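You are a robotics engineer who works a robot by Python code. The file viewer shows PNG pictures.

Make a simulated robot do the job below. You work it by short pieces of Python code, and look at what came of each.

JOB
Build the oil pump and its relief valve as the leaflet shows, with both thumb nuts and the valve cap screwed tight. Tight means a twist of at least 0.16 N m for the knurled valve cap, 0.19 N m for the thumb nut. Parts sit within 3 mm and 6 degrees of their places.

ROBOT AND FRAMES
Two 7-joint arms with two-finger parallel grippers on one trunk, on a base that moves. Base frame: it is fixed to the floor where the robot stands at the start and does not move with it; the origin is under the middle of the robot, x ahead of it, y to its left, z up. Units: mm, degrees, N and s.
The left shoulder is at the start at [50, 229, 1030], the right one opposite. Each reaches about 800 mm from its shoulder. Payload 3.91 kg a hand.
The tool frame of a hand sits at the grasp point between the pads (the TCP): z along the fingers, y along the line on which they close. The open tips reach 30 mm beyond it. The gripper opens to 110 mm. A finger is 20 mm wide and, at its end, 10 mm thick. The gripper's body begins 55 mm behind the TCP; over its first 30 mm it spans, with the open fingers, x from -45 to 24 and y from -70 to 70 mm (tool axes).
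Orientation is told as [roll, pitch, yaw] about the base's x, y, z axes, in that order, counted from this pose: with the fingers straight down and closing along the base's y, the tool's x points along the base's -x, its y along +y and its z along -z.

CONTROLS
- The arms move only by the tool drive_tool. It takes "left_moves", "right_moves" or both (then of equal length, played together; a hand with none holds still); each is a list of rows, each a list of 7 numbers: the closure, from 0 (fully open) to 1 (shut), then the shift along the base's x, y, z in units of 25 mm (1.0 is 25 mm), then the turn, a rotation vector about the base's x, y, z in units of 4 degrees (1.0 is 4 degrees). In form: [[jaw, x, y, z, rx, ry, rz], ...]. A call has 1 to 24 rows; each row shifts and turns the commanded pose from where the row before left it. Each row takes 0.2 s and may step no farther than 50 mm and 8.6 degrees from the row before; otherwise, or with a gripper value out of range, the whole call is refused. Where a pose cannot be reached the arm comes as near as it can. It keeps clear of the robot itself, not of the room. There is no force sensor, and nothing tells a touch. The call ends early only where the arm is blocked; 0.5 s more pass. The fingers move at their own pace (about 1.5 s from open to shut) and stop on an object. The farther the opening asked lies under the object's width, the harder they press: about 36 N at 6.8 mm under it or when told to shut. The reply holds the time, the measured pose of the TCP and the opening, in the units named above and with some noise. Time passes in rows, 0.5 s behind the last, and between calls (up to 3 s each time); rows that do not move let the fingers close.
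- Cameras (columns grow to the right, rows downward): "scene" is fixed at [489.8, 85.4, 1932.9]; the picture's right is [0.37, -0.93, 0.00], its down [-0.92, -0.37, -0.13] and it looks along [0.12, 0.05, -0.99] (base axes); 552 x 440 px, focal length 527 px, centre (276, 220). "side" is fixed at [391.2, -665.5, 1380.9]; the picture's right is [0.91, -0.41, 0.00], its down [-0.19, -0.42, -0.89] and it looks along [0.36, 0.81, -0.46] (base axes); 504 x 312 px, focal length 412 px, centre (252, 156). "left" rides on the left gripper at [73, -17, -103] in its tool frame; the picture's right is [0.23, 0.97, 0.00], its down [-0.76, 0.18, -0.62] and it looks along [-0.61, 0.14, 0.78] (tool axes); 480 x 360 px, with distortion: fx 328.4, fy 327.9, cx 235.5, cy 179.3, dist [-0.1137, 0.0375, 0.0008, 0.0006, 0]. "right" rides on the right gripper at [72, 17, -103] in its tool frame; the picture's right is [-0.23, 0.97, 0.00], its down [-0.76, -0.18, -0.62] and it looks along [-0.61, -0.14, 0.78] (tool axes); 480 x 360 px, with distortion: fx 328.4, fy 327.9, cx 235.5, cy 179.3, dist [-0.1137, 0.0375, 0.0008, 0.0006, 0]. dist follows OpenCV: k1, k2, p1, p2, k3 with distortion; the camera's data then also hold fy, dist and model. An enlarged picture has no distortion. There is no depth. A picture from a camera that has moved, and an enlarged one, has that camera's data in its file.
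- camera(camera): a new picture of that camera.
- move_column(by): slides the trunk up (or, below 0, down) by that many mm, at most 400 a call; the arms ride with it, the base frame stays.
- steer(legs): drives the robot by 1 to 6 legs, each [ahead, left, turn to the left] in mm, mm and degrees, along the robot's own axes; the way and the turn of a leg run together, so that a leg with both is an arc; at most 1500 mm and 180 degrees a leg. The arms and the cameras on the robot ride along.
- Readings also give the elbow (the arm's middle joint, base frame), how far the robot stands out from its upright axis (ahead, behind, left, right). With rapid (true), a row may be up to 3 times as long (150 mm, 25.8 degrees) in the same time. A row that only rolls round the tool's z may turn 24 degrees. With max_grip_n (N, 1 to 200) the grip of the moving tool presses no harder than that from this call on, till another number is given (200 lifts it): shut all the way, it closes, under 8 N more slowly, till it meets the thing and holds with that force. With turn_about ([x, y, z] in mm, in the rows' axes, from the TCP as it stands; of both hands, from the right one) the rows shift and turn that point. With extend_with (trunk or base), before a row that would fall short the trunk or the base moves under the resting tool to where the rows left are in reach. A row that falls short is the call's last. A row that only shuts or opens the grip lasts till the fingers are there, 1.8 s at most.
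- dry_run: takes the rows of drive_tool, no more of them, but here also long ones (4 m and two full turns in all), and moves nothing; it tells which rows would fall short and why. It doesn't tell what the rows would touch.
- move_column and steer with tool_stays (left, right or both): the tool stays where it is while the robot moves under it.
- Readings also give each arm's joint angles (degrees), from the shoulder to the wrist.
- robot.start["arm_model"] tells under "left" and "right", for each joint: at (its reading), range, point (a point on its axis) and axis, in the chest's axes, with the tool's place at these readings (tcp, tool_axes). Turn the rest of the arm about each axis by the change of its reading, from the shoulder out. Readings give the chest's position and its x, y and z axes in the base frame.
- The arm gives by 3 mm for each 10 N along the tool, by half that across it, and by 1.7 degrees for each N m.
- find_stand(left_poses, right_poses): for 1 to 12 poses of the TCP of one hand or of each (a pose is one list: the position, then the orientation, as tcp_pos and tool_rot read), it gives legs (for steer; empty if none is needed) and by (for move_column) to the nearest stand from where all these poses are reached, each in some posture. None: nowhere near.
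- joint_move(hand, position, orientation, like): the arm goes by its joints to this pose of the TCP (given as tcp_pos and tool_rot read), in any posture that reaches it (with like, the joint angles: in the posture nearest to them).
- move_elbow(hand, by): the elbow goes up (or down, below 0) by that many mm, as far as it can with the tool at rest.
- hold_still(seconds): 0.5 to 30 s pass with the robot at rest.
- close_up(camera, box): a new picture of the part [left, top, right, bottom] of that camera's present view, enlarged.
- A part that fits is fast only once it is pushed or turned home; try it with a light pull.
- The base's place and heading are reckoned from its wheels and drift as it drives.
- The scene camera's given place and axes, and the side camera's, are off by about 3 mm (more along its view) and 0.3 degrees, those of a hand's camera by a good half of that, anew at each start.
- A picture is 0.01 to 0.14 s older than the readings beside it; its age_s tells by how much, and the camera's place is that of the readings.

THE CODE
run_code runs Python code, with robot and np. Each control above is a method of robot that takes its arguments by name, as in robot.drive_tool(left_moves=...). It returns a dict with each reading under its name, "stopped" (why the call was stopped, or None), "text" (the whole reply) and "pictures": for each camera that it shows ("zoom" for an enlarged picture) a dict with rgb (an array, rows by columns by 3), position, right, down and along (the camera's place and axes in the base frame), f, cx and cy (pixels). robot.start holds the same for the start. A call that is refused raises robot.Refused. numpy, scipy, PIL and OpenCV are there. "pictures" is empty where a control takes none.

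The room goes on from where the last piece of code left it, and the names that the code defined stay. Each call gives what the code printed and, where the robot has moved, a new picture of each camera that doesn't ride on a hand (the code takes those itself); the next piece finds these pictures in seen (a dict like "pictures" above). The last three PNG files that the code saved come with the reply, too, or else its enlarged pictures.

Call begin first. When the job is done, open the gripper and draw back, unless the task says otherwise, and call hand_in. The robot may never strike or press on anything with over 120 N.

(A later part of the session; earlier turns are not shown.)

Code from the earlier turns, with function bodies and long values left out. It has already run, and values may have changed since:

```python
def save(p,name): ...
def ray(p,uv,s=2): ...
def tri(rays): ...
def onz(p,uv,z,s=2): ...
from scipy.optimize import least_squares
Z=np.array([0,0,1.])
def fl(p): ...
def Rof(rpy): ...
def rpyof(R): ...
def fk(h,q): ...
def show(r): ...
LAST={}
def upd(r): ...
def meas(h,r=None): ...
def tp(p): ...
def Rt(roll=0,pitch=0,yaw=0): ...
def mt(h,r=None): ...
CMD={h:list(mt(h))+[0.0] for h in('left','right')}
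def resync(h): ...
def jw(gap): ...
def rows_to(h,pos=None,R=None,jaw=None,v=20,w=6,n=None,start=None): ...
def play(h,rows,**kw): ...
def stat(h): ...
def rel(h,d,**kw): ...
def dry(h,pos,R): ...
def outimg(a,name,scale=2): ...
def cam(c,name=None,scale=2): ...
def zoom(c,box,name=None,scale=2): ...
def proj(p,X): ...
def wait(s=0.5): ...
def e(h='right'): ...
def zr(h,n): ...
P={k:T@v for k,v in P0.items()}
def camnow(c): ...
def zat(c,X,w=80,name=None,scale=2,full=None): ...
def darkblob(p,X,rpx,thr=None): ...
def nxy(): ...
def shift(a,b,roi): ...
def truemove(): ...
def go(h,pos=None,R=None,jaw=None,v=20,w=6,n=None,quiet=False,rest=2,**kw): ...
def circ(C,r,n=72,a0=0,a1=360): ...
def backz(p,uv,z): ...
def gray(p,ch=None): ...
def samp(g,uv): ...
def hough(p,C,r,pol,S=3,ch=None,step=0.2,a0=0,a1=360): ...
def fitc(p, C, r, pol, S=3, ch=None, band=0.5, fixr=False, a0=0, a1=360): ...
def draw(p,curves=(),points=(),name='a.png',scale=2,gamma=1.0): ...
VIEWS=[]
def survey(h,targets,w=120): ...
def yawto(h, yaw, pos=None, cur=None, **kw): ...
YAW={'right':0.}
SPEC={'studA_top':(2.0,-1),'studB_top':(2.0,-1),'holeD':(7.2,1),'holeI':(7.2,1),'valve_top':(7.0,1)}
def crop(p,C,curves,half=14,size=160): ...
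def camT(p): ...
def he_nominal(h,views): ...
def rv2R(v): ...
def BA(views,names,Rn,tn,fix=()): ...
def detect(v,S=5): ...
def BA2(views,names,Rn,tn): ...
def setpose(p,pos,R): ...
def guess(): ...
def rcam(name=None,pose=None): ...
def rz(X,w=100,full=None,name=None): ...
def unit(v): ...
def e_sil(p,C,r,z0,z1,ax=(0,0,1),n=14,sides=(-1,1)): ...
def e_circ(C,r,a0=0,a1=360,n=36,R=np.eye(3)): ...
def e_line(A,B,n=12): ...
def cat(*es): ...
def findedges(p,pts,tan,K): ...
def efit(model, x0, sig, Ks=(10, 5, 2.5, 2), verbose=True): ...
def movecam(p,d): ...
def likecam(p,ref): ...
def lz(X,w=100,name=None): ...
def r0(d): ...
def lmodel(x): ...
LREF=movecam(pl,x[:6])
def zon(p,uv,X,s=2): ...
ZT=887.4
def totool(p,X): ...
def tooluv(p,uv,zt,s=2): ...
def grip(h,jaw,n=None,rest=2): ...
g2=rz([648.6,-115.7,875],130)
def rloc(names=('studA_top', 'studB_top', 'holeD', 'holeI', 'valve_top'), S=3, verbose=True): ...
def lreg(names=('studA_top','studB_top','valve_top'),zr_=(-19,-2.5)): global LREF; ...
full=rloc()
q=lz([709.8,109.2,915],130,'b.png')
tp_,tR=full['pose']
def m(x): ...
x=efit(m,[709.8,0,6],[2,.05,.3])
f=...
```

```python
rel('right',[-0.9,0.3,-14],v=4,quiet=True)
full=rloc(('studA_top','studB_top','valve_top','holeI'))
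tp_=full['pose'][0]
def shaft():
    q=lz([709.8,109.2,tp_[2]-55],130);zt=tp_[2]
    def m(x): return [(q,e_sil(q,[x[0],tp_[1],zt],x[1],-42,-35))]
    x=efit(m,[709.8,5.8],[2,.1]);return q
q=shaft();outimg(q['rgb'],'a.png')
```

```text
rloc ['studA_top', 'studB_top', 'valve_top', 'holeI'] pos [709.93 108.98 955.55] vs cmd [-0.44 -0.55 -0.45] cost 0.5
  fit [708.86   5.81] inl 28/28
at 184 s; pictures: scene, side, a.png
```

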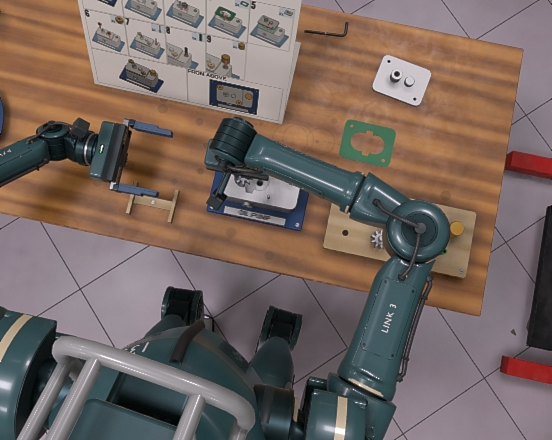

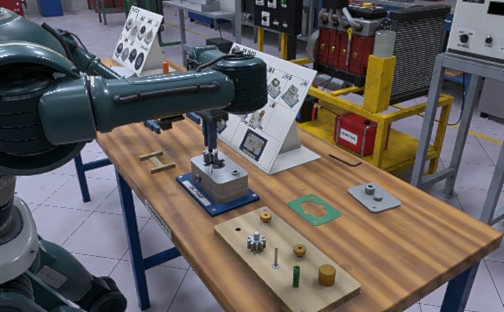

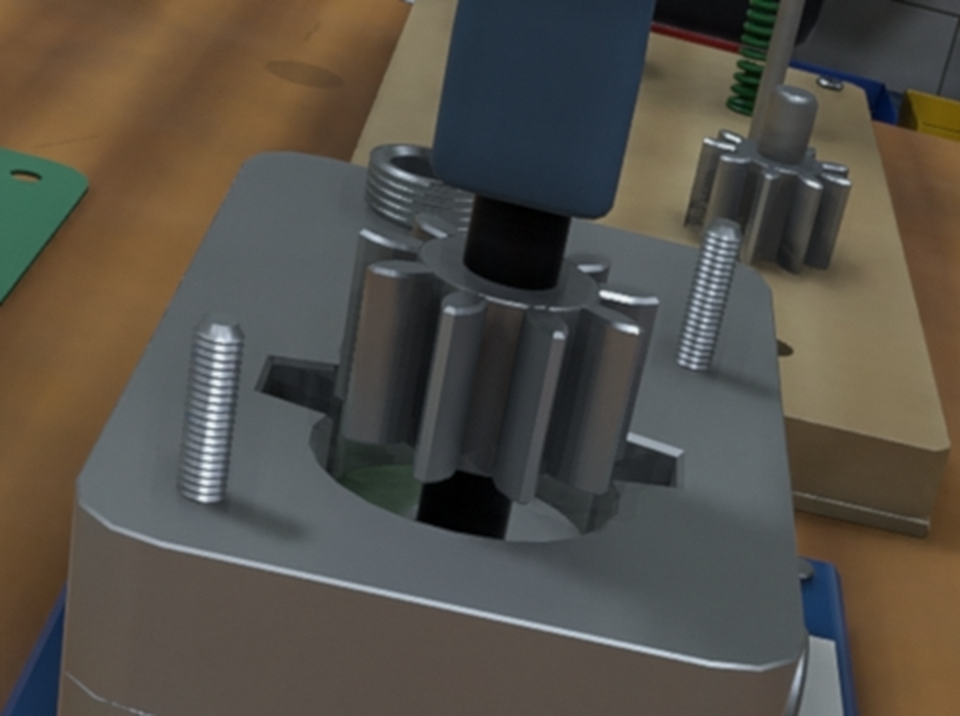

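```python
def descend(zend,step=3,lag=1.8,names=('studA_top','studB_top','valve_top','holeI')):
    while CMD['right'][0][2]>zend+0.01:
        rel('right',[0,0,-min(step,CMD['right'][0][2]-zend)],v=1.5,quiet=True)
        full=rloc(names,S=4); d=full['pose'][0]-CMD['right'][0]
        if d[2]>lag: print('LAG');break
    return full
rel('right',[0.4,0.1,0],quiet=True)
full=descend(930);tp_=full['pose'][0]
q=shaft();outimg(q['rgb'],'a.png');outimg(full['rgb'],'b.png')
```

```text
rloc ['studA_top', 'studB_top', 'valve_top', 'holeI'] pos [710.29 108.86 953.08] vs cmd [-0.48 -0.77  0.08] cost 0.6
rloc ['studA_top', 'studB_top', 'valve_top', 'holeI'] pos [710.89 109.6  949.12] vs cmd [ 0.12 -0.04 -0.88] cost 0.5
rloc ['studA_top', 'studB_top', 'valve_top', 'holeI'] pos [710.99 109.49 946.59] vs cmd [ 0.22 -0.14 -0.41] cost 0.4
rloc ['studA_top', 'studB_top', 'valve_top', 'holeI'] pos [711.   109.52 943.91] vs cmd [ 0.23 -0.12 -0.09] cost 0.9
rloc ['studA_top', 'studB_top', 'valve_top', 'holeI'] pos [710.79 109.96 940.05] vs cmd [ 0.02  0.33 -0.95] cost 1.9
rloc ['studA_top', 'studB_top', 'valve_top', 'holeI'] pos [710.7  109.65 938.17] vs cmd [-0.07  0.02  0.17] cost 2.7
rloc ['studA_top', 'studB_top', 'valve_top', 'holeI'] pos [710.83 109.56 934.2 ] vs cmd [ 0.06 -0.07 -0.8 ] cost 3.9
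rloc ['studA_top', 'studB_top', 'valve_top', 'holeI'] pos [710.98 109.42 931.4 ] vs cmd [ 0.21 -0.22 -0.6 ] cost 3.9
rloc ['studA_top', 'studB_top', 'valve_top', 'holeI'] pos [711.   109.44 929.79] vs cmd [ 0.23 -0.19 -0.21] cost 5.0
  fit [710.02   5.78] inl 26/28
at 192 s; pictures: scene, side, a.png, b.png
```

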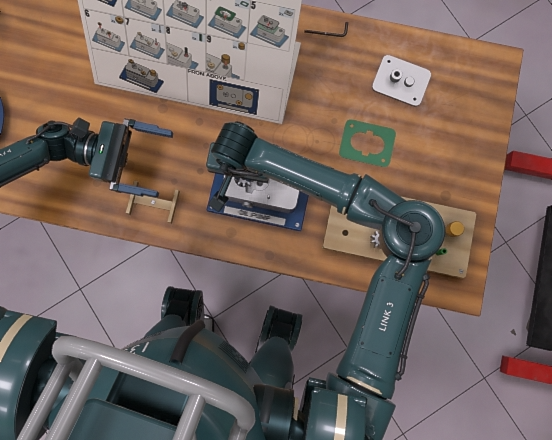

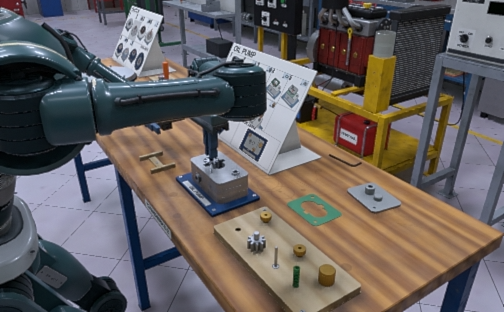

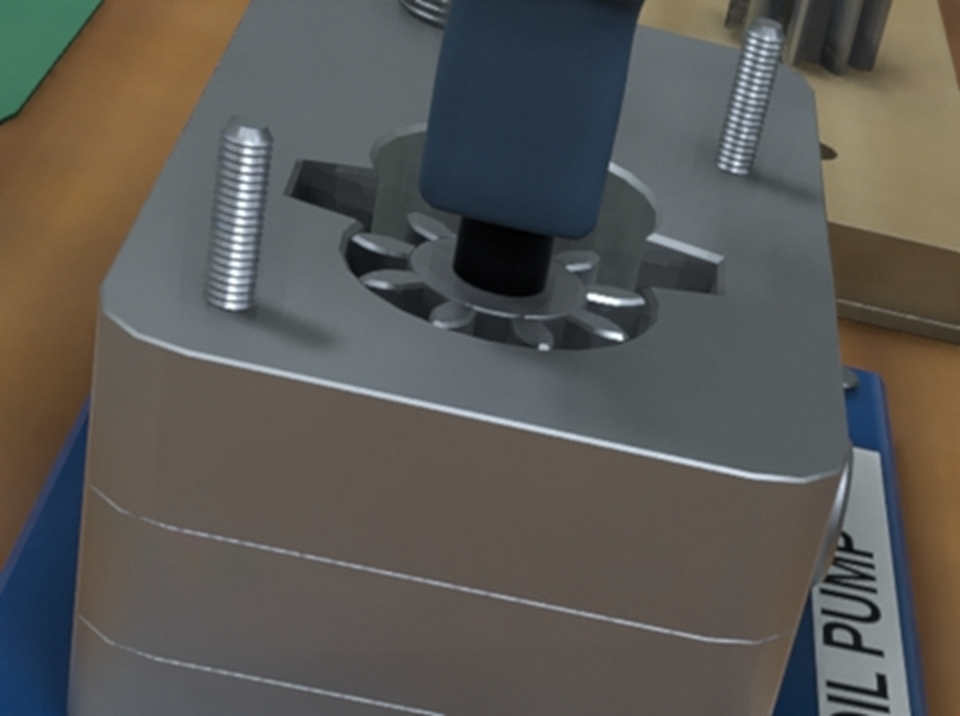

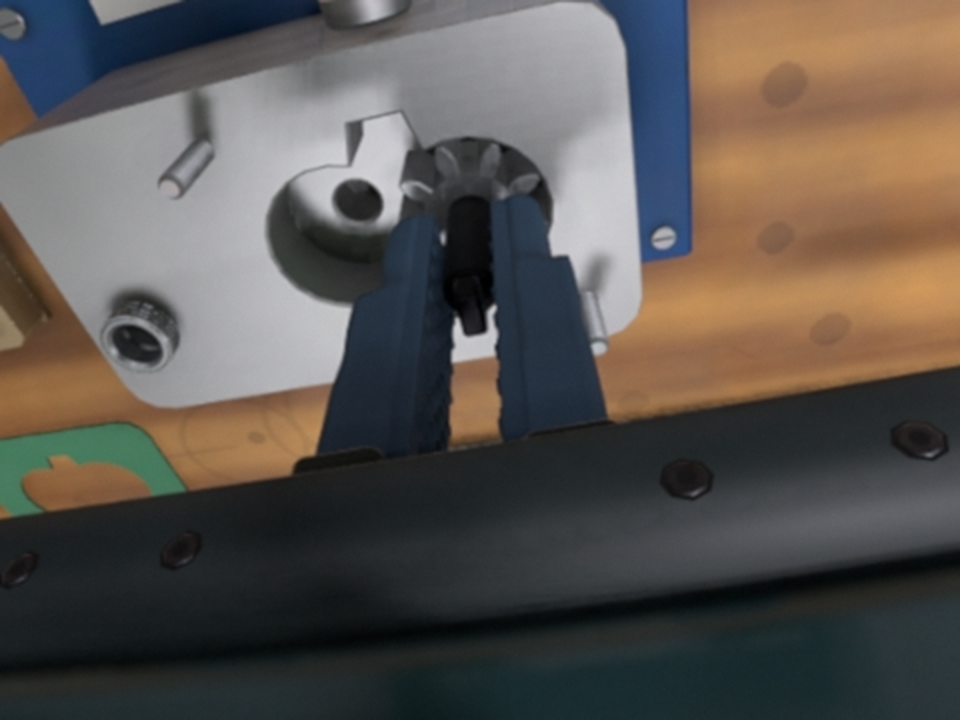

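```python
full=descend(927.5,step=1.25)
grip('right',jw(28),rest=3)
go('right',[709.8,100,985],v=8)
full=rloc(('studA_top','studB_top','valve_top','holeI'))
g=rz([709.6,100,887],130,full,'a.png')
def teeth(p,C,name=None):
    g=gray(p);a=np.arange(0,360,1.);prof=np.mean([samp(g,proj(p,circ(C,r,360))) for r in (13,14.5,16,17)],0)
    c=np.sum((prof-prof.mean())*np.exp(1j*9*np.radians(a)));ph=np.degrees(np.angle(c))/9
    return ph%40,abs(c)/360
ph=teeth(g,[*P['holeD'][:2],887.1]);print(ph)
pts=[np.array([[709.77+r*np.cos(np.radians(ph[0]+40*k)),109.23+r*np.sin(np.radians(ph[0]+40*k)),887.1] for r in (12,14,16,18,19) for k in range(9)])]
draw(g,pts+[circ([*P['holeD'][:2],887.1],11.25)],name='a.png')
q=lz([709.8,109.2,900],130,'b.png')
```

```text
rloc ['studA_top', 'studB_top', 'valve_top', 'holeI'] pos [710.34 109.4  929.5 ] vs cmd [-0.43 -0.24  0.75] cost 2.9
rloc ['studA_top', 'studB_top', 'valve_top', 'holeI'] pos [710.44 109.6  929.49] vs cmd [-0.33 -0.03  1.99] cost 4.8
LAG
gap 28.5
right pos [710.86 101.98 987.8 ] rpy [-0.2 -0.2  0.8] err [1.06 1.98 2.8 ] [-0.2 -0.2  0.4] gap 28.5 q [93.2, 14.9, -94.3, 91.6, -87.2, 86.5, -104.3]
rloc ['studA_top', 'studB_top', 'valve_top', 'holeI'] pos [710.55 101.74 985.29] vs cmd [0.75 1.74 0.29] cost 4.7
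(np.float64(30.745458336355213), np.float64(34.259011892850744))
at 197 s; pictures: scene, side, a.png, b.png
```

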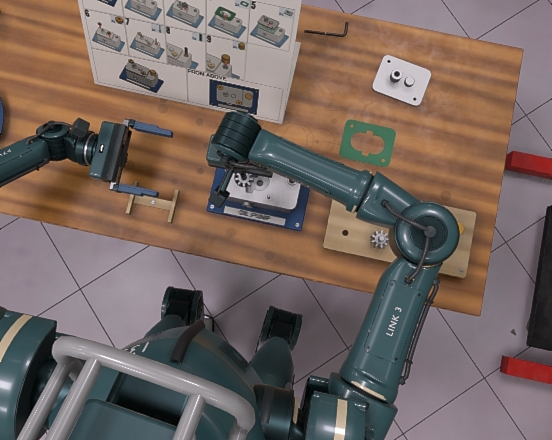

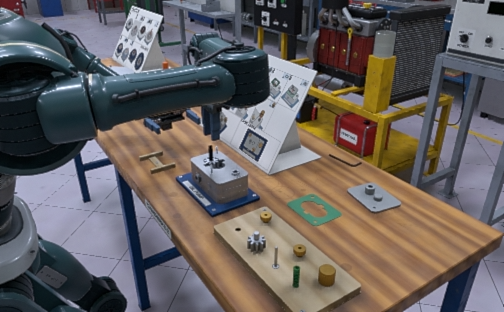

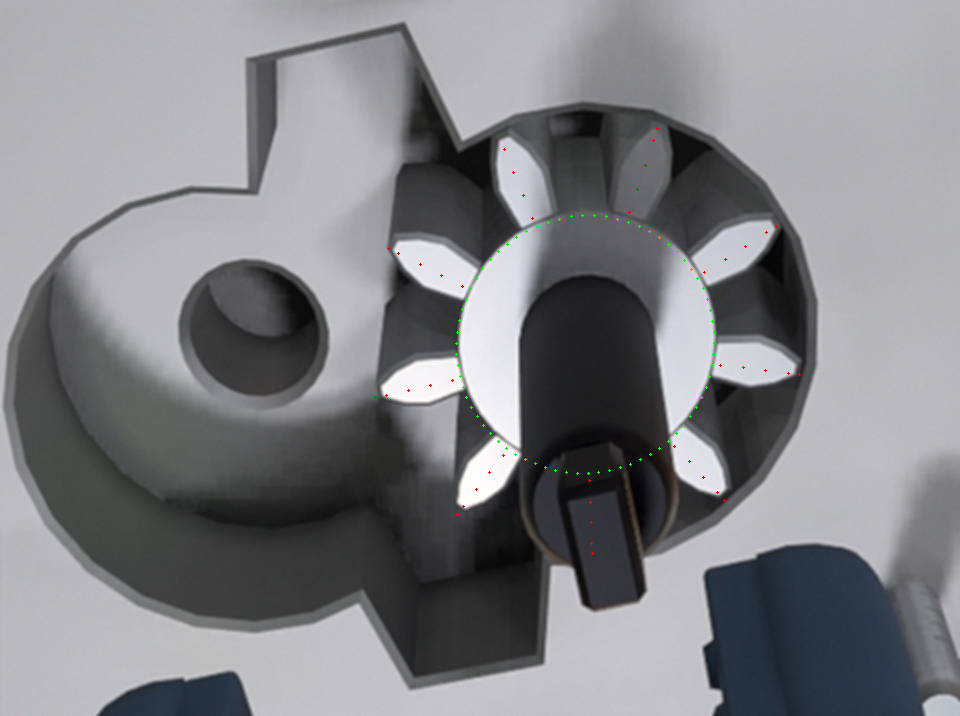

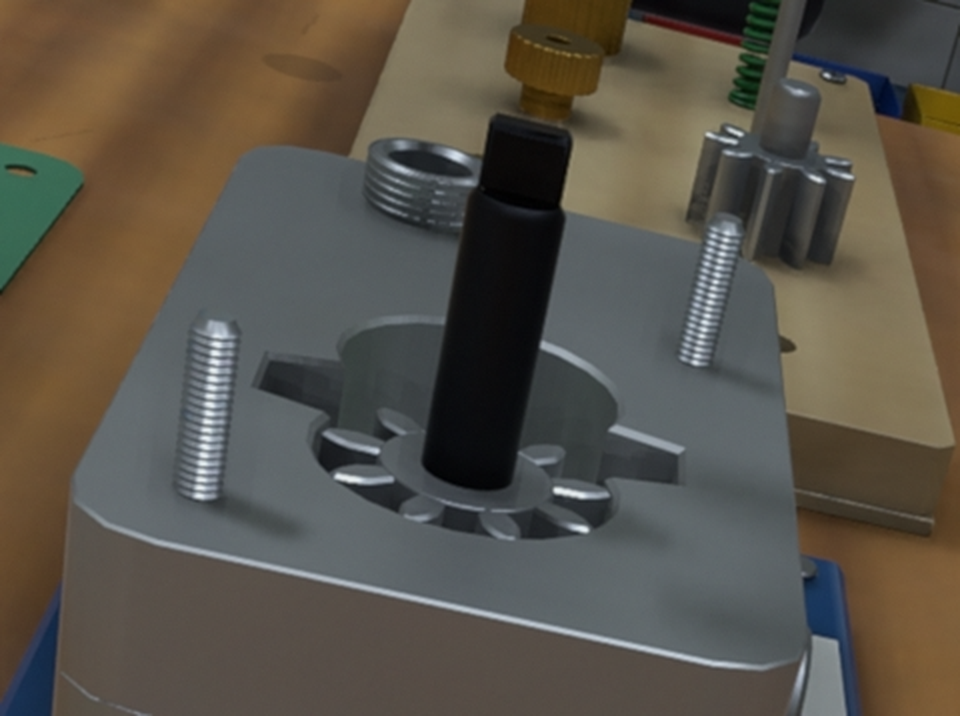

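```python
go('right',[690,-50,990],Rt(),v=30,quiet=True);YAW['right']=0
go('right',[648.5,-186.5,930],jaw=jw(36),v=20)
full=rcam();g=rz([648.5,-186.5,860],130,full)
f=fitc(g,[648.5,-186.5,859.3],11.25,-1,S=4,band=0.5);print(f)
f2=fitc(g,[648.5,-186.5,874.5],4.8,-1,S=4,band=0.8);print(f2)
ph=teeth(g,f['C']);print(ph)
pts=[np.array([f['C']+[r*np.cos(np.radians(ph[0]+40*k)),r*np.sin(np.radians(ph[0]+40*k)),0] for r in (12,14,16,18,19) for k in range(9)])]
draw(g,pts+[circ(f['C'],f['r']),circ(f2['C'],f2['r'])],name='a.png')
```

```text
right pos [ 648.01 -186.88  931.3 ] rpy [-0.   0.1  0.1] err [-0.49 -0.38  1.3 ] [-0.   0.1  0.1] gap 36.0 q [87.3, 68.5, -98.7, 119.2, -96.3, 80.7, -129.2]
{'C': array([ 647.8 , -186.23,  859.3 ]), 'r': np.float64(11.148462891005158), 'uv': array([240.8 , 175.75]), 'inl': 0.6944444444444444, 'sc': np.float64(20.744619219890943)}
{'C': array([ 647.73, -186.19,  874.5 ]), 'r': np.float64(4.830661077675156), 'uv': array([241.2 , 217.13]), 'inl': 1.0, 'sc': np.float64(40.0)}
(np.float64(39.220309201532395), np.float64(38.75255613921988))
at 201 s; pictures: scene, side, a.png
```

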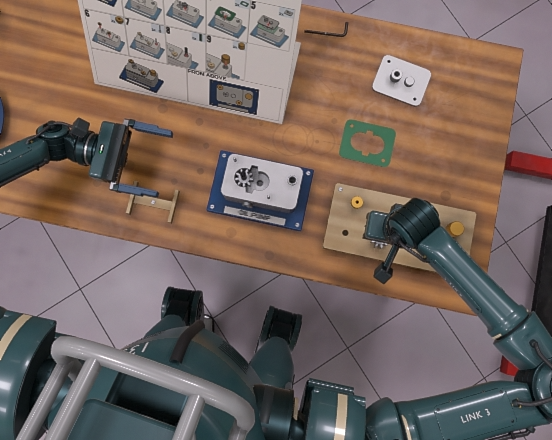

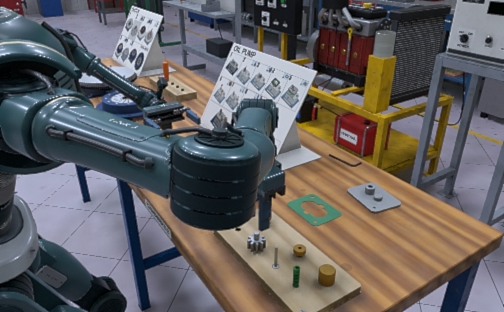

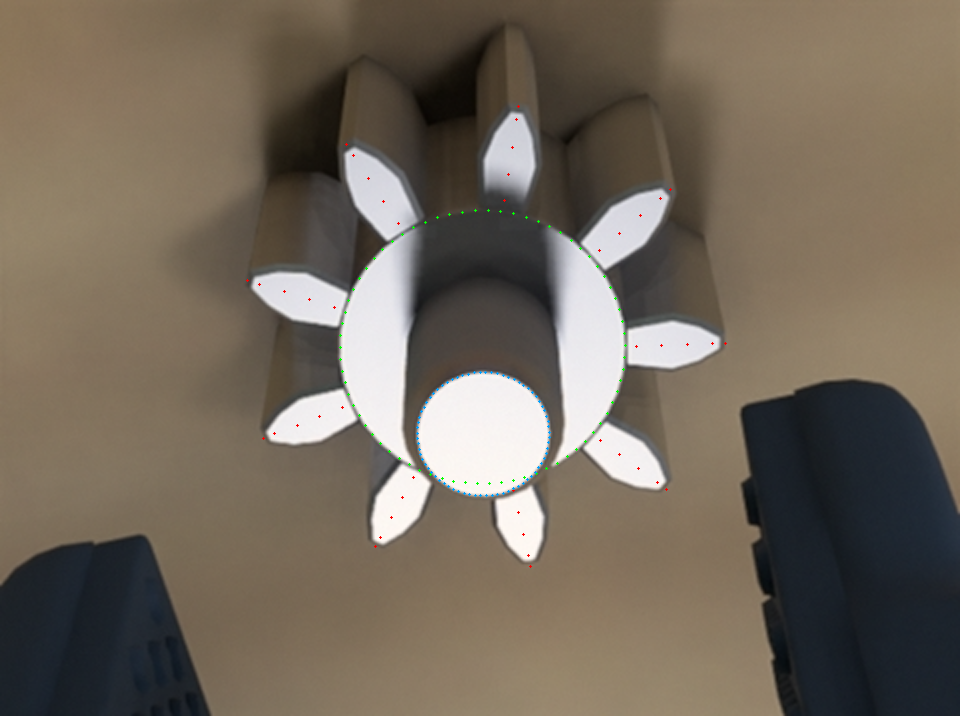

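```python
def centre_on(C,r,pol,tol=0.6,maxit=5,ch=None,w=110,xoff=0.3,band=0.5,S=3):
    C=np.array(C,float)
    for i in range(maxit):
        full=rcam();g=rz(C,w,full);f=fitc(g,C,r,pol,S=S,band=band,ch=ch);t=totool(g,f['C']);print('in tool',t,'r %.2f inl %.2f'%(f['r'],f['inl']))
        if abs(t[1])<tol and abs(t[0]-xoff)<1.0: break
        if i<maxit-1:
            d=full['pose'][1]@np.array([t[0]-xoff,t[1],0])*0.75;d[2]=0;rel('right',d,quiet=True)
    return g,f
go('right',[647.8,-186.3,910],Rt(yaw=15),v=10,quiet=True);YAW['right']=15
go('right',[647.8,-186.3,893.5],v=4)
g,f=centre_on([647.8,-186.3,874.5],4.83,-1)
draw(g,[circ(f['C'],f['r'])],name='a.png')
q=zoom('side',[215,205,299,257],'c.png')
```

```text
right pos [ 649.13 -185.65  894.8 ] rpy [ 0.1  0.1 15.2] err [1.33 0.65 1.3 ] [0.07 0.12 0.2 ] gap 36.0 q [86.3, 67.0, -104.0, 117.3, -99.4, 75.3, -143.6]
in tool [ 0.99  0.7  18.72] r 4.82 inl 1.00
in tool [ 0.4   0.57 18.68] r 4.81 inl 1.00
at 204 s; pictures: scene, side, a.png, c.png
```

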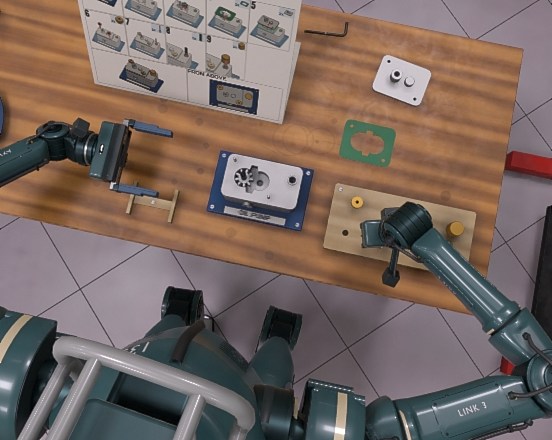

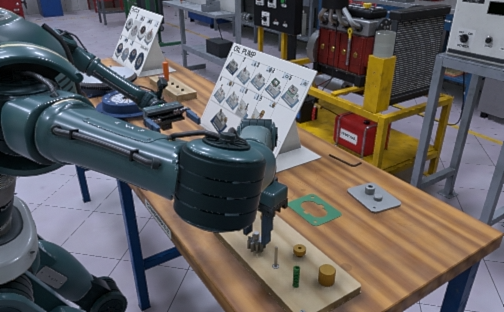

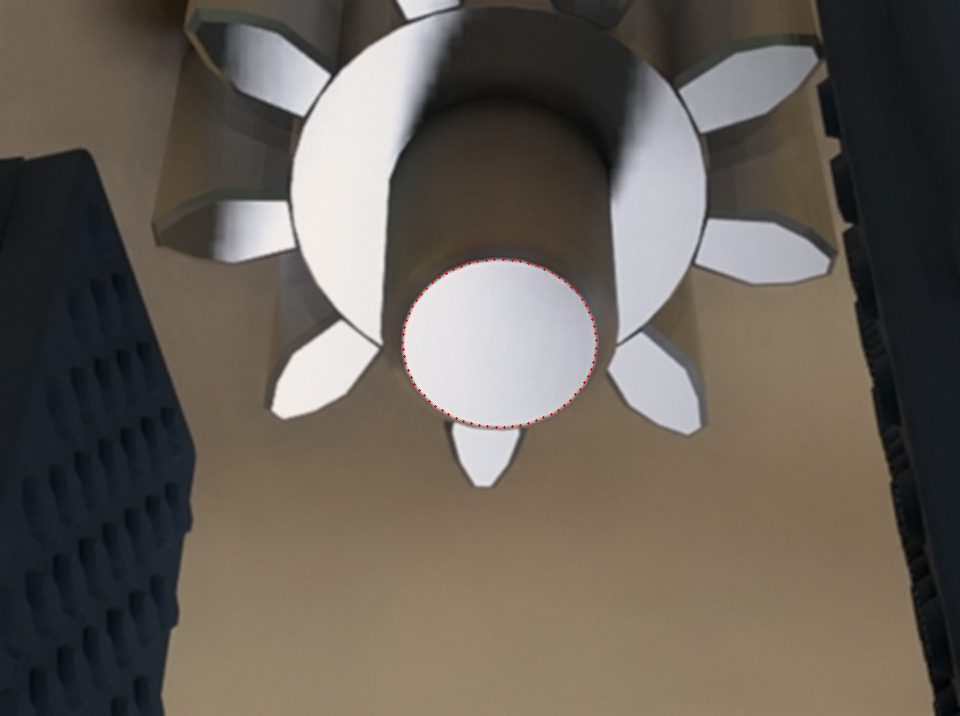

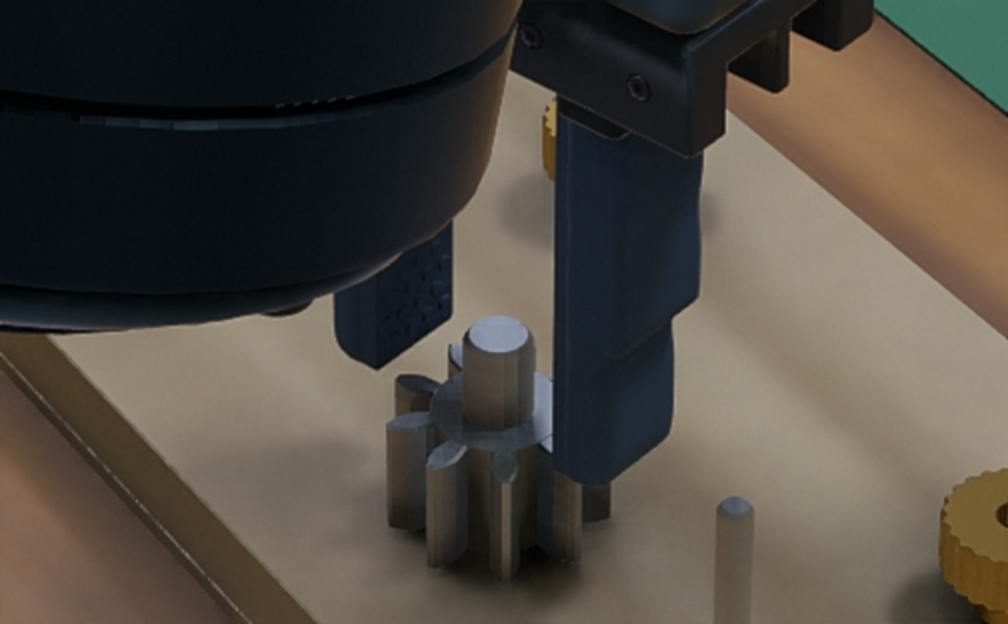

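```python
grip('right',1.0,25,rest=4)
rel('right',[0,0,20],v=3,quiet=True)
rel('right',[0,0,80],v=15,quiet=True)
go('right',[700,0,995],Rt(yaw=30),v=25,quiet=True)
go('right',[P['holeI'][0],P['holeI'][1],995],Rt(yaw=43.9),v=15,quiet=True);YAW['right']=43.9
go('right',[P['holeI'][0],P['holeI'][1],962],v=6)
N3=('studA_top','studB_top','valve_top')
full=rloc(N3);outimg(full['rgb'],'a.png');tp_,tR=full['pose']
g=rz(tp_-[0,0,32],130,full,'b.png')
lreg(('studA_top','studB_top'))
q=lz([709.8,77,910],110,'c.png')
```

```text
gap 11.1
right pos [708.6   79.03 964.4 ] rpy [ 0.  -0.2 44. ] err [-0.82  1.7   2.4 ] [ 0.14 -0.14  0.1 ] gap 11.1 q [90.0, 19.1, -95.1, 94.9, -90.5, 84.9, -148.2]
rloc ['studB_top', 'valve_top'] pos [708.13  78.33 962.32] vs cmd [-1.29  1.    0.32] cost 1.1
  fit [ 0.08  0.02 -0.03 -0.01  0.06  0.01] inl 64/72
at 216 s; pictures: scene, side, a.png, b.png, c.png
```

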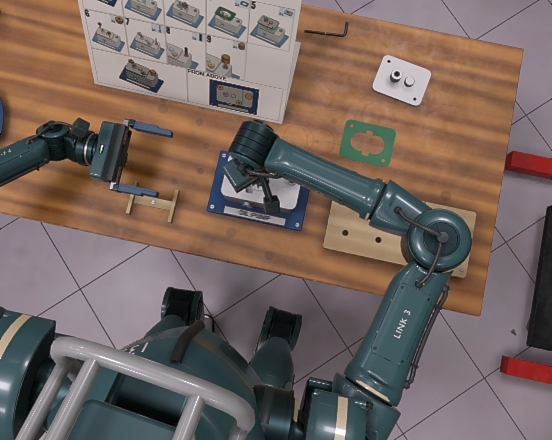

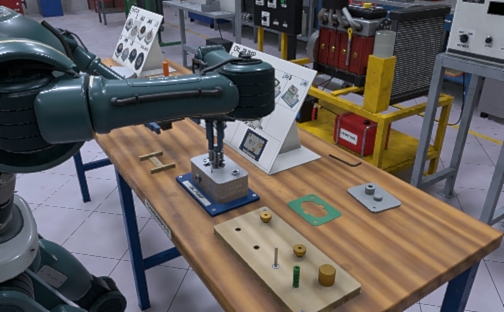

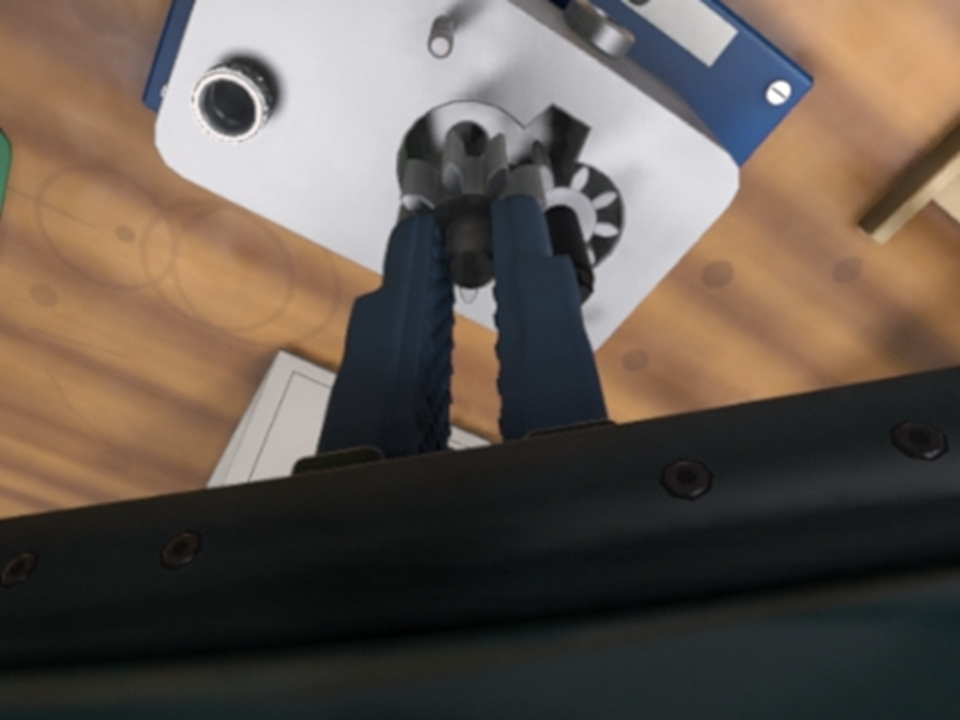

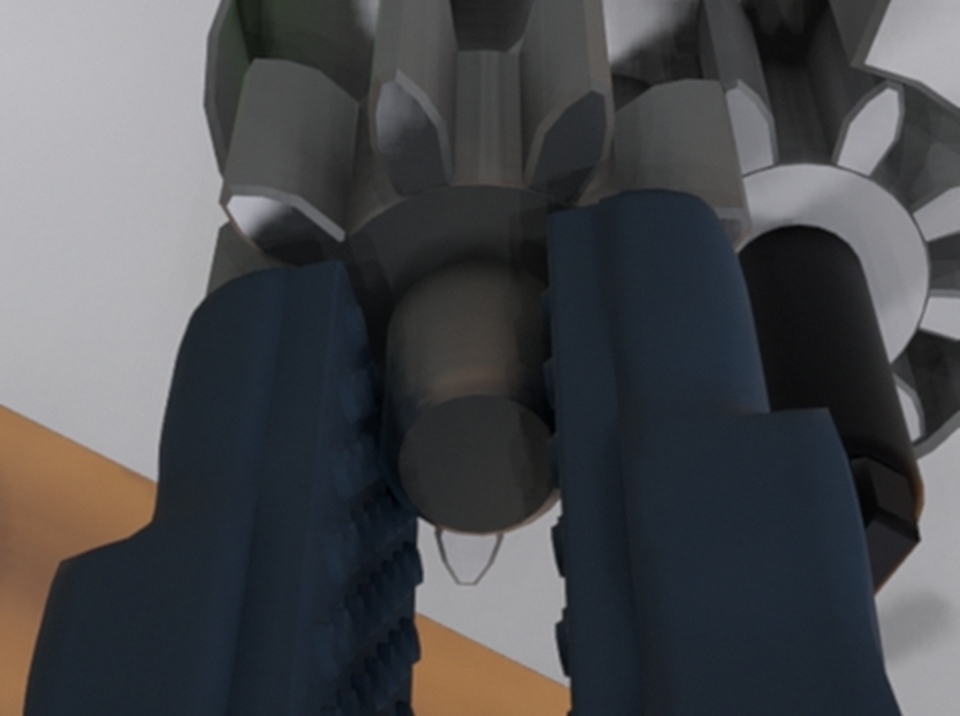

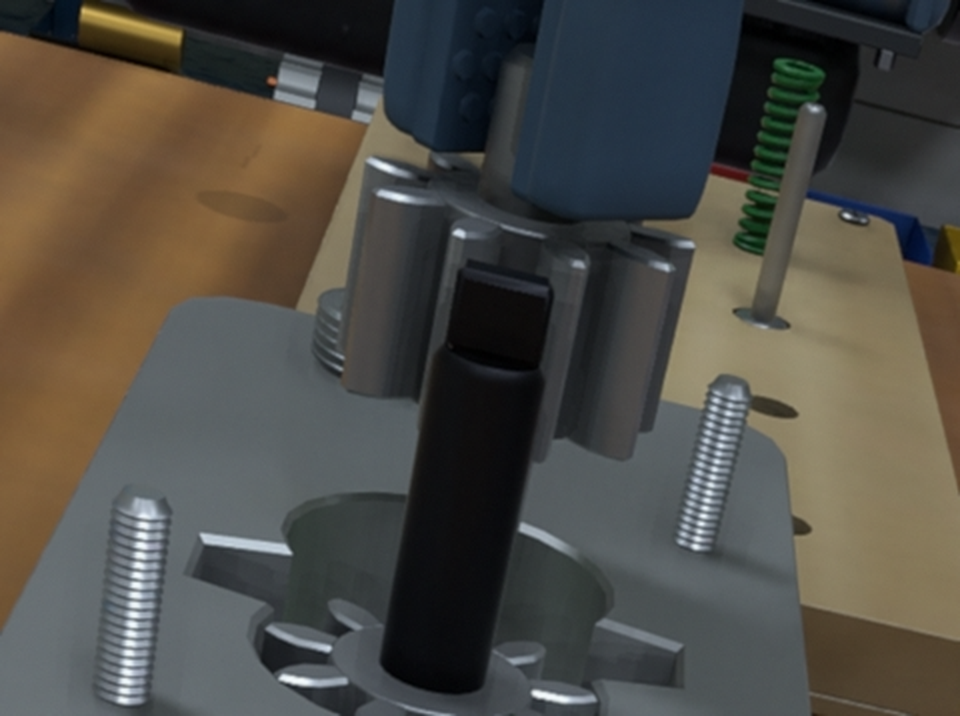

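```python
def gearpts(C,ph,Rg=np.eye(3),ks=range(9),r=18.9):
    out=[]
    for k in ks:
        a=np.radians(ph+40*k)
        out.append(np.array([r*np.cos(a),r*np.sin(a),0])+np.linspace(0,-21.5,10)[:,None]*Z)
    return np.vstack(out)@Rg.T+C
f1=fitc(g,tp_-[0,0,18.7],4.82,0,S=1.5,band=0.3);print(f1['C'],f1['r'],f1['inl'],totool(g,f1['C']))
f2=fitc(g,tp_-[0,0,33.9],11.2,0,S=1.5,band=0.3,a0=180,a1=250,fixr=True);print(f2['C'],f2['inl'],totool(g,f2['C']))
C=f1['C']-[0,0,15.2]
draw(g,[gearpts(C,28.1),circ(C,11.2),circ(f1['C'],4.82),circ(C-[0,0,21.5],11.4)],name='a.png',gamma=0.7)
draw(q,[gearpts(C,28.1),circ(C,11.2)],name='b.png')
```

```text
[707.84  78.01 943.62] 4.82602609470275 0.7916666666666666 [ 0.49 -0.04 18.7 ]
[708.06  78.14 928.42] 0.8055555555555556 [ 0.3  -0.09 33.9 ]
at 216 s; pictures: a.png, b.png
```

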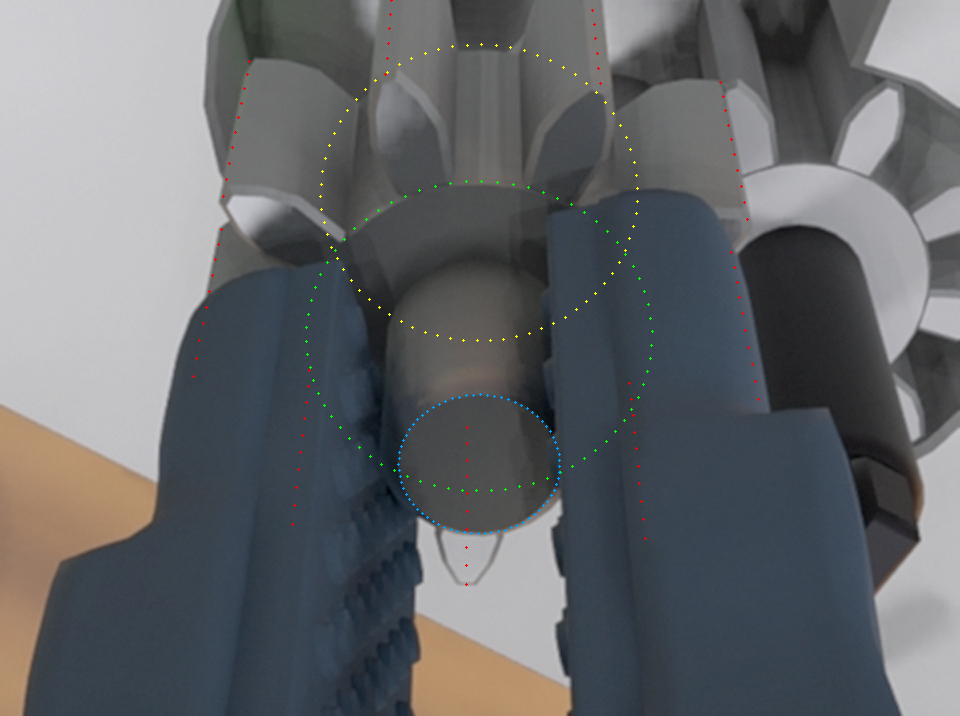

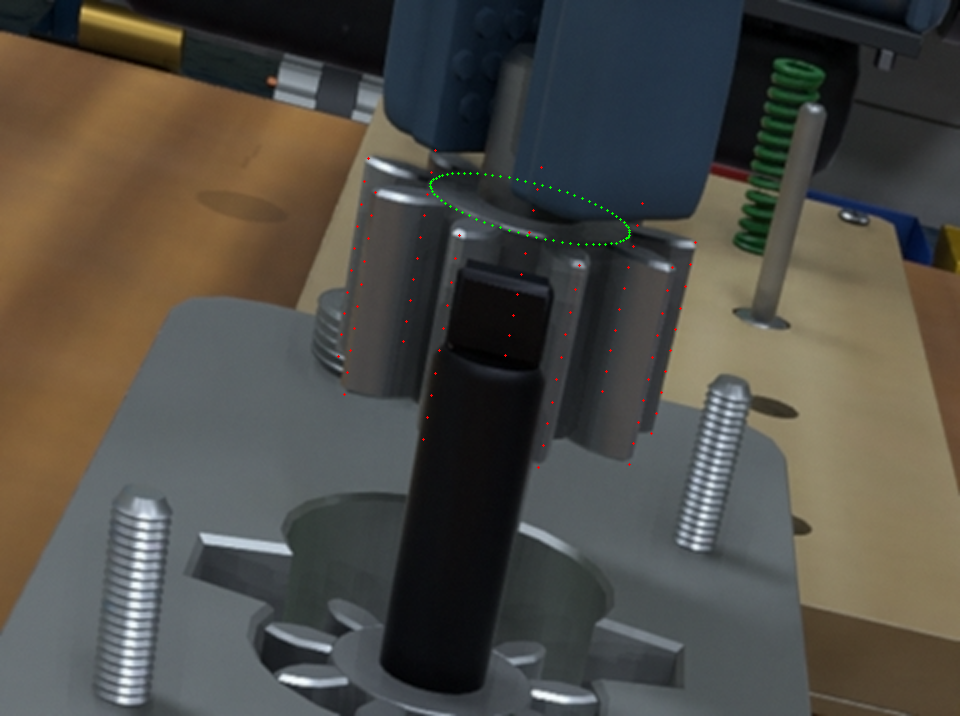

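```python
def servo(xy,names,tol=0.4,maxit=6,gain=0.6):
    for i in range(maxit):
        full=rloc(names,S=4);d=np.array(xy)-full['pose'][0][:2]
        if np.linalg.norm(d)<tol or i==maxit-1: break
        rel('right',[*(d*gain),0],quiet=True)
    return full
rel('right',[0.9,-0.5,-16],v=4,quiet=True)
full=servo([709.6,77.5],N3)
full=descend(934,names=N3)
outimg(full['rgb'],'a.png');q=lz([709.8,77,895],110,'b.png')
```

```text
rloc ['studB_top', 'valve_top'] pos [709.27  76.21 945.64] vs cmd [-1.06 -0.62 -0.36] cost 0.5
rloc ['studB_top', 'valve_top'] pos [710.11  77.59 946.18] vs cmd [-0.41 -0.02  0.18] cost 0.1
rloc ['studB_top', 'valve_top'] pos [710.06  77.53 946.09] vs cmd [-0.16 -0.03  0.09] cost 0.2
rloc ['studB_top', 'valve_top'] pos [709.1   77.24 945.55] vs cmd [-0.84 -0.29 -0.45] cost 0.4
rloc ['valve_top'] pos [710.13  77.46 945.34] vs cmd [-0.11 -0.23 -0.66] cost 0.1
rloc ['studB_top', 'valve_top'] pos [709.51  77.38 945.37] vs cmd [-0.41 -0.33 -0.63] cost 0.9
rloc ['studB_top', 'valve_top'] pos [716.11  75.98 929.42] vs cmd [  6.19  -1.74 -13.58] cost 218.0
rloc ['valve_top'] pos [708.71  78.21 939.02] vs cmd [-1.21  0.5  -0.98] cost 0.6
rloc ['valve_top'] pos [708.94  77.36 937.26] vs cmd [-0.99 -0.35  0.26] cost 0.1
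rloc ['valve_top'] pos [709.59  78.01 933.09] vs cmd [-0.34  0.3  -0.91] cost 0.1
at 224 s; pictures: scene, side, a.png, b.png
```

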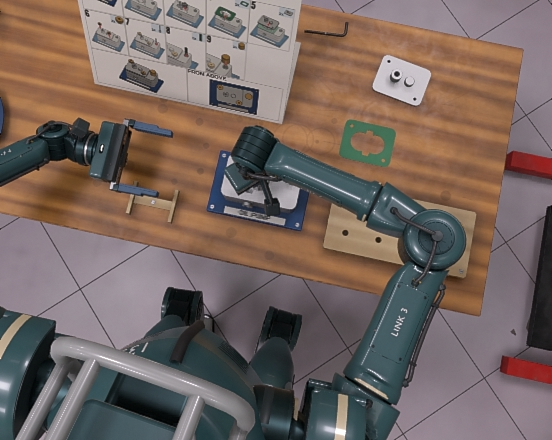

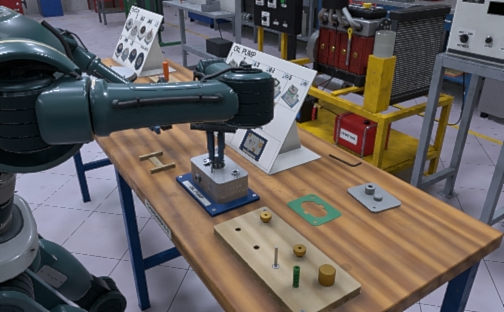

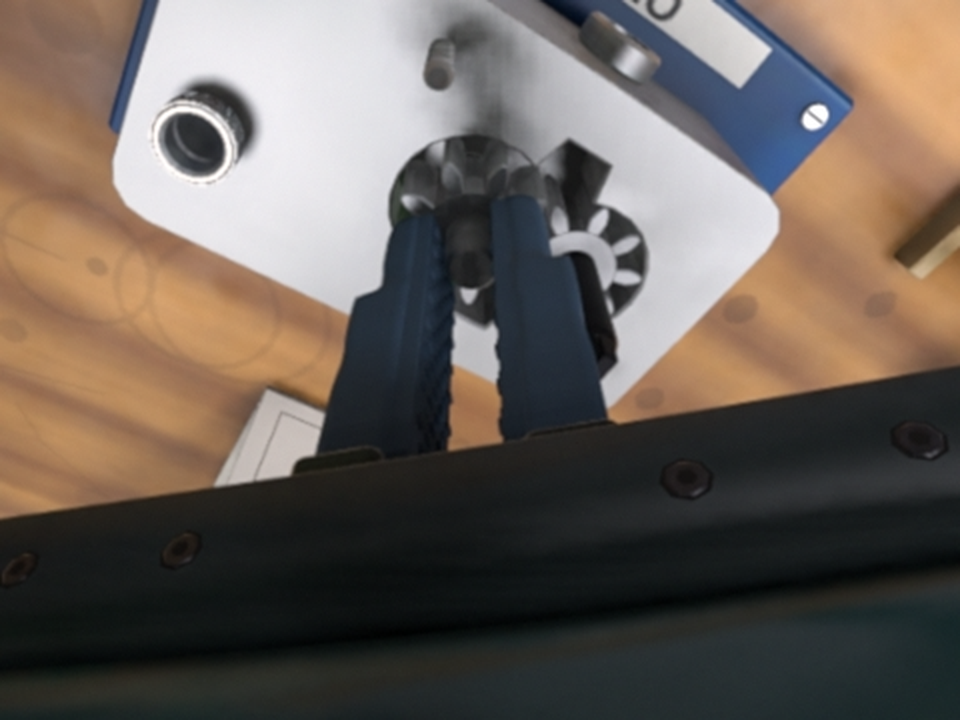

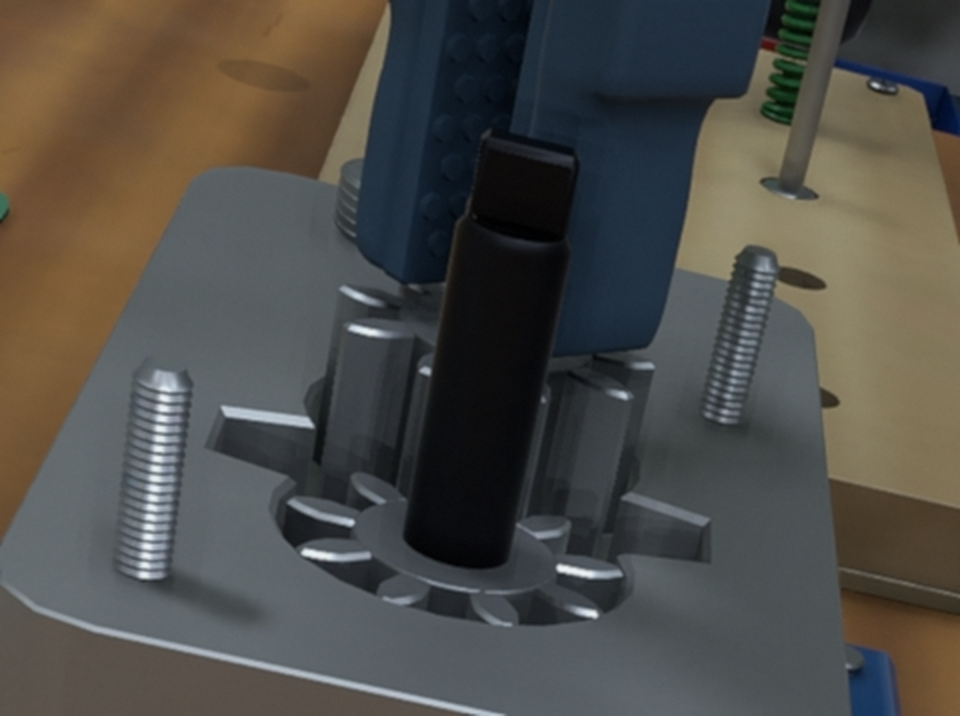

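```python
full=descend(919,names=('valve_top',),lag=2.2)
q=lz([709.8,77,895],110,'b.png')
```

```text
rloc ['valve_top'] pos [708.99  77.19 930.99] vs cmd [-0.93 -0.52 -0.01] cost 0.2
rloc ['valve_top'] pos [709.44  76.96 928.08] vs cmd [-0.49 -0.76  0.08] cost 0.0
rloc ['valve_top'] pos [709.55  77.2  924.75] vs cmd [-0.38 -0.51 -0.25] cost 0.3
rloc ['valve_top'] pos [709.42  77.26 921.19] vs cmd [-0.5  -0.45 -0.81] cost 0.1
rloc ['valve_top'] pos [710.14  77.18 919.73] vs cmd [ 0.21 -0.53  0.73] cost 0.2
at 229 s; pictures: scene, side, b.png
```

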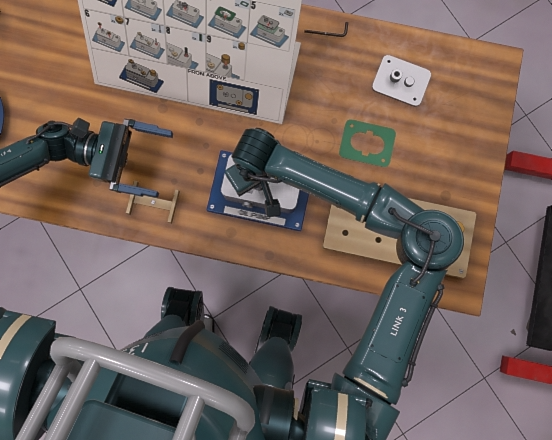

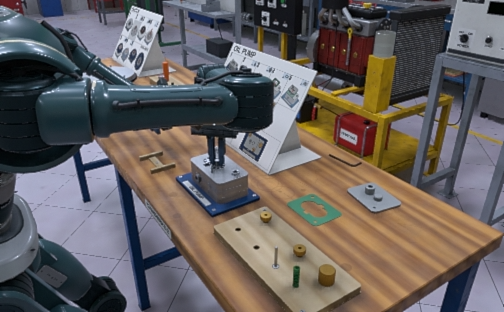

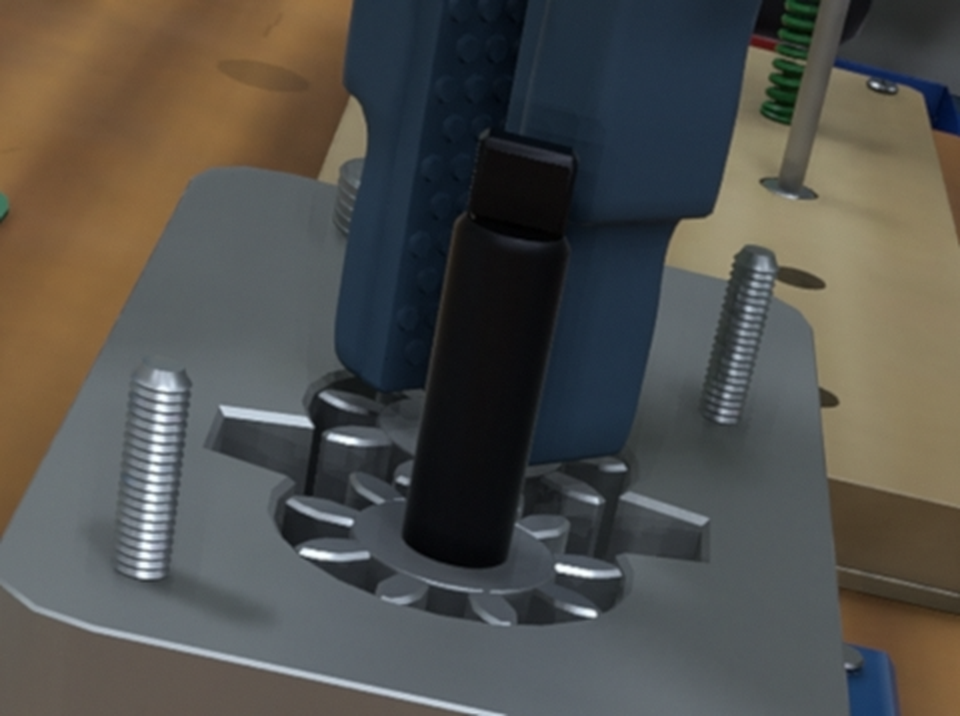

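```python
grip('right',jw(20),rest=3)
rel('right',[0,0,60],v=8,quiet=True)
go('right',[700,90,985],Rt(),v=10);YAW['right']=0
full=rloc(N3)
g=rz([709.6,93,890],140,full,'a.png')
for nm in('holeD','holeI'):
    print(fitc(g,[*P[nm][:2],887.1],11.2,-1,S=1.5,band=0.4,a0=90,a1=270))
print(fitc(g,[*P['holeI'][:2],902.3],4.82,-1,S=1.5,band=0.4))
go('right',[780,-60,1000],v=25,quiet=True)
go('right',[852,-127,930],jaw=0,v=20)
full=rcam('b.png')
```

```text
gap 20.2
right pos [698.78  90.53 987.1 ] rpy [-0.3 -0.2 -0. ] err [-1.22  0.53  2.1 ] [-0.3 -0.2 -0. ] gap 20.2 q [90.9, 17.6, -93.7, 95.9, -89.6, 86.6, -101.9]
rloc ['studA_top', 'studB_top', 'valve_top'] pos [698.17  89.8  984.92] vs cmd [-1.83 -0.2  -0.08] cost 3.0
{'C': array([709.37, 109.41, 887.1 ]), 'r': np.float64(11.129204934315181), 'uv': array([320.69, 156.79]), 'inl': 0.8055555555555556, 'sc': np.float64(28.094799580939174)}
{'C': array([709.3 ,  77.03, 887.1 ]), 'r': np.float64(11.10517666990515), 'uv': array([157.28, 192.76]), 'inl': 0.6944444444444444, 'sc': np.float64(24.112963958974166)}
{'C': array([709.26,  77.05, 902.3 ]), 'r': np.float64(4.828459499849948), 'uv': array([154.19, 226.72]), 'inl': 1.0, 'sc': np.float64(40.0)}
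right pos [ 850.38 -125.47  931.3 ] rpy [0.2 0.  0.2] err [-1.62  1.53  1.3 ] [0.2 0.  0.2] gap 109.5 q [85.2, 31.4, -93.6, 63.8, -90.9, 82.7, -147.8]
at 238 s; pictures: scene, side, a.png, b.png
```

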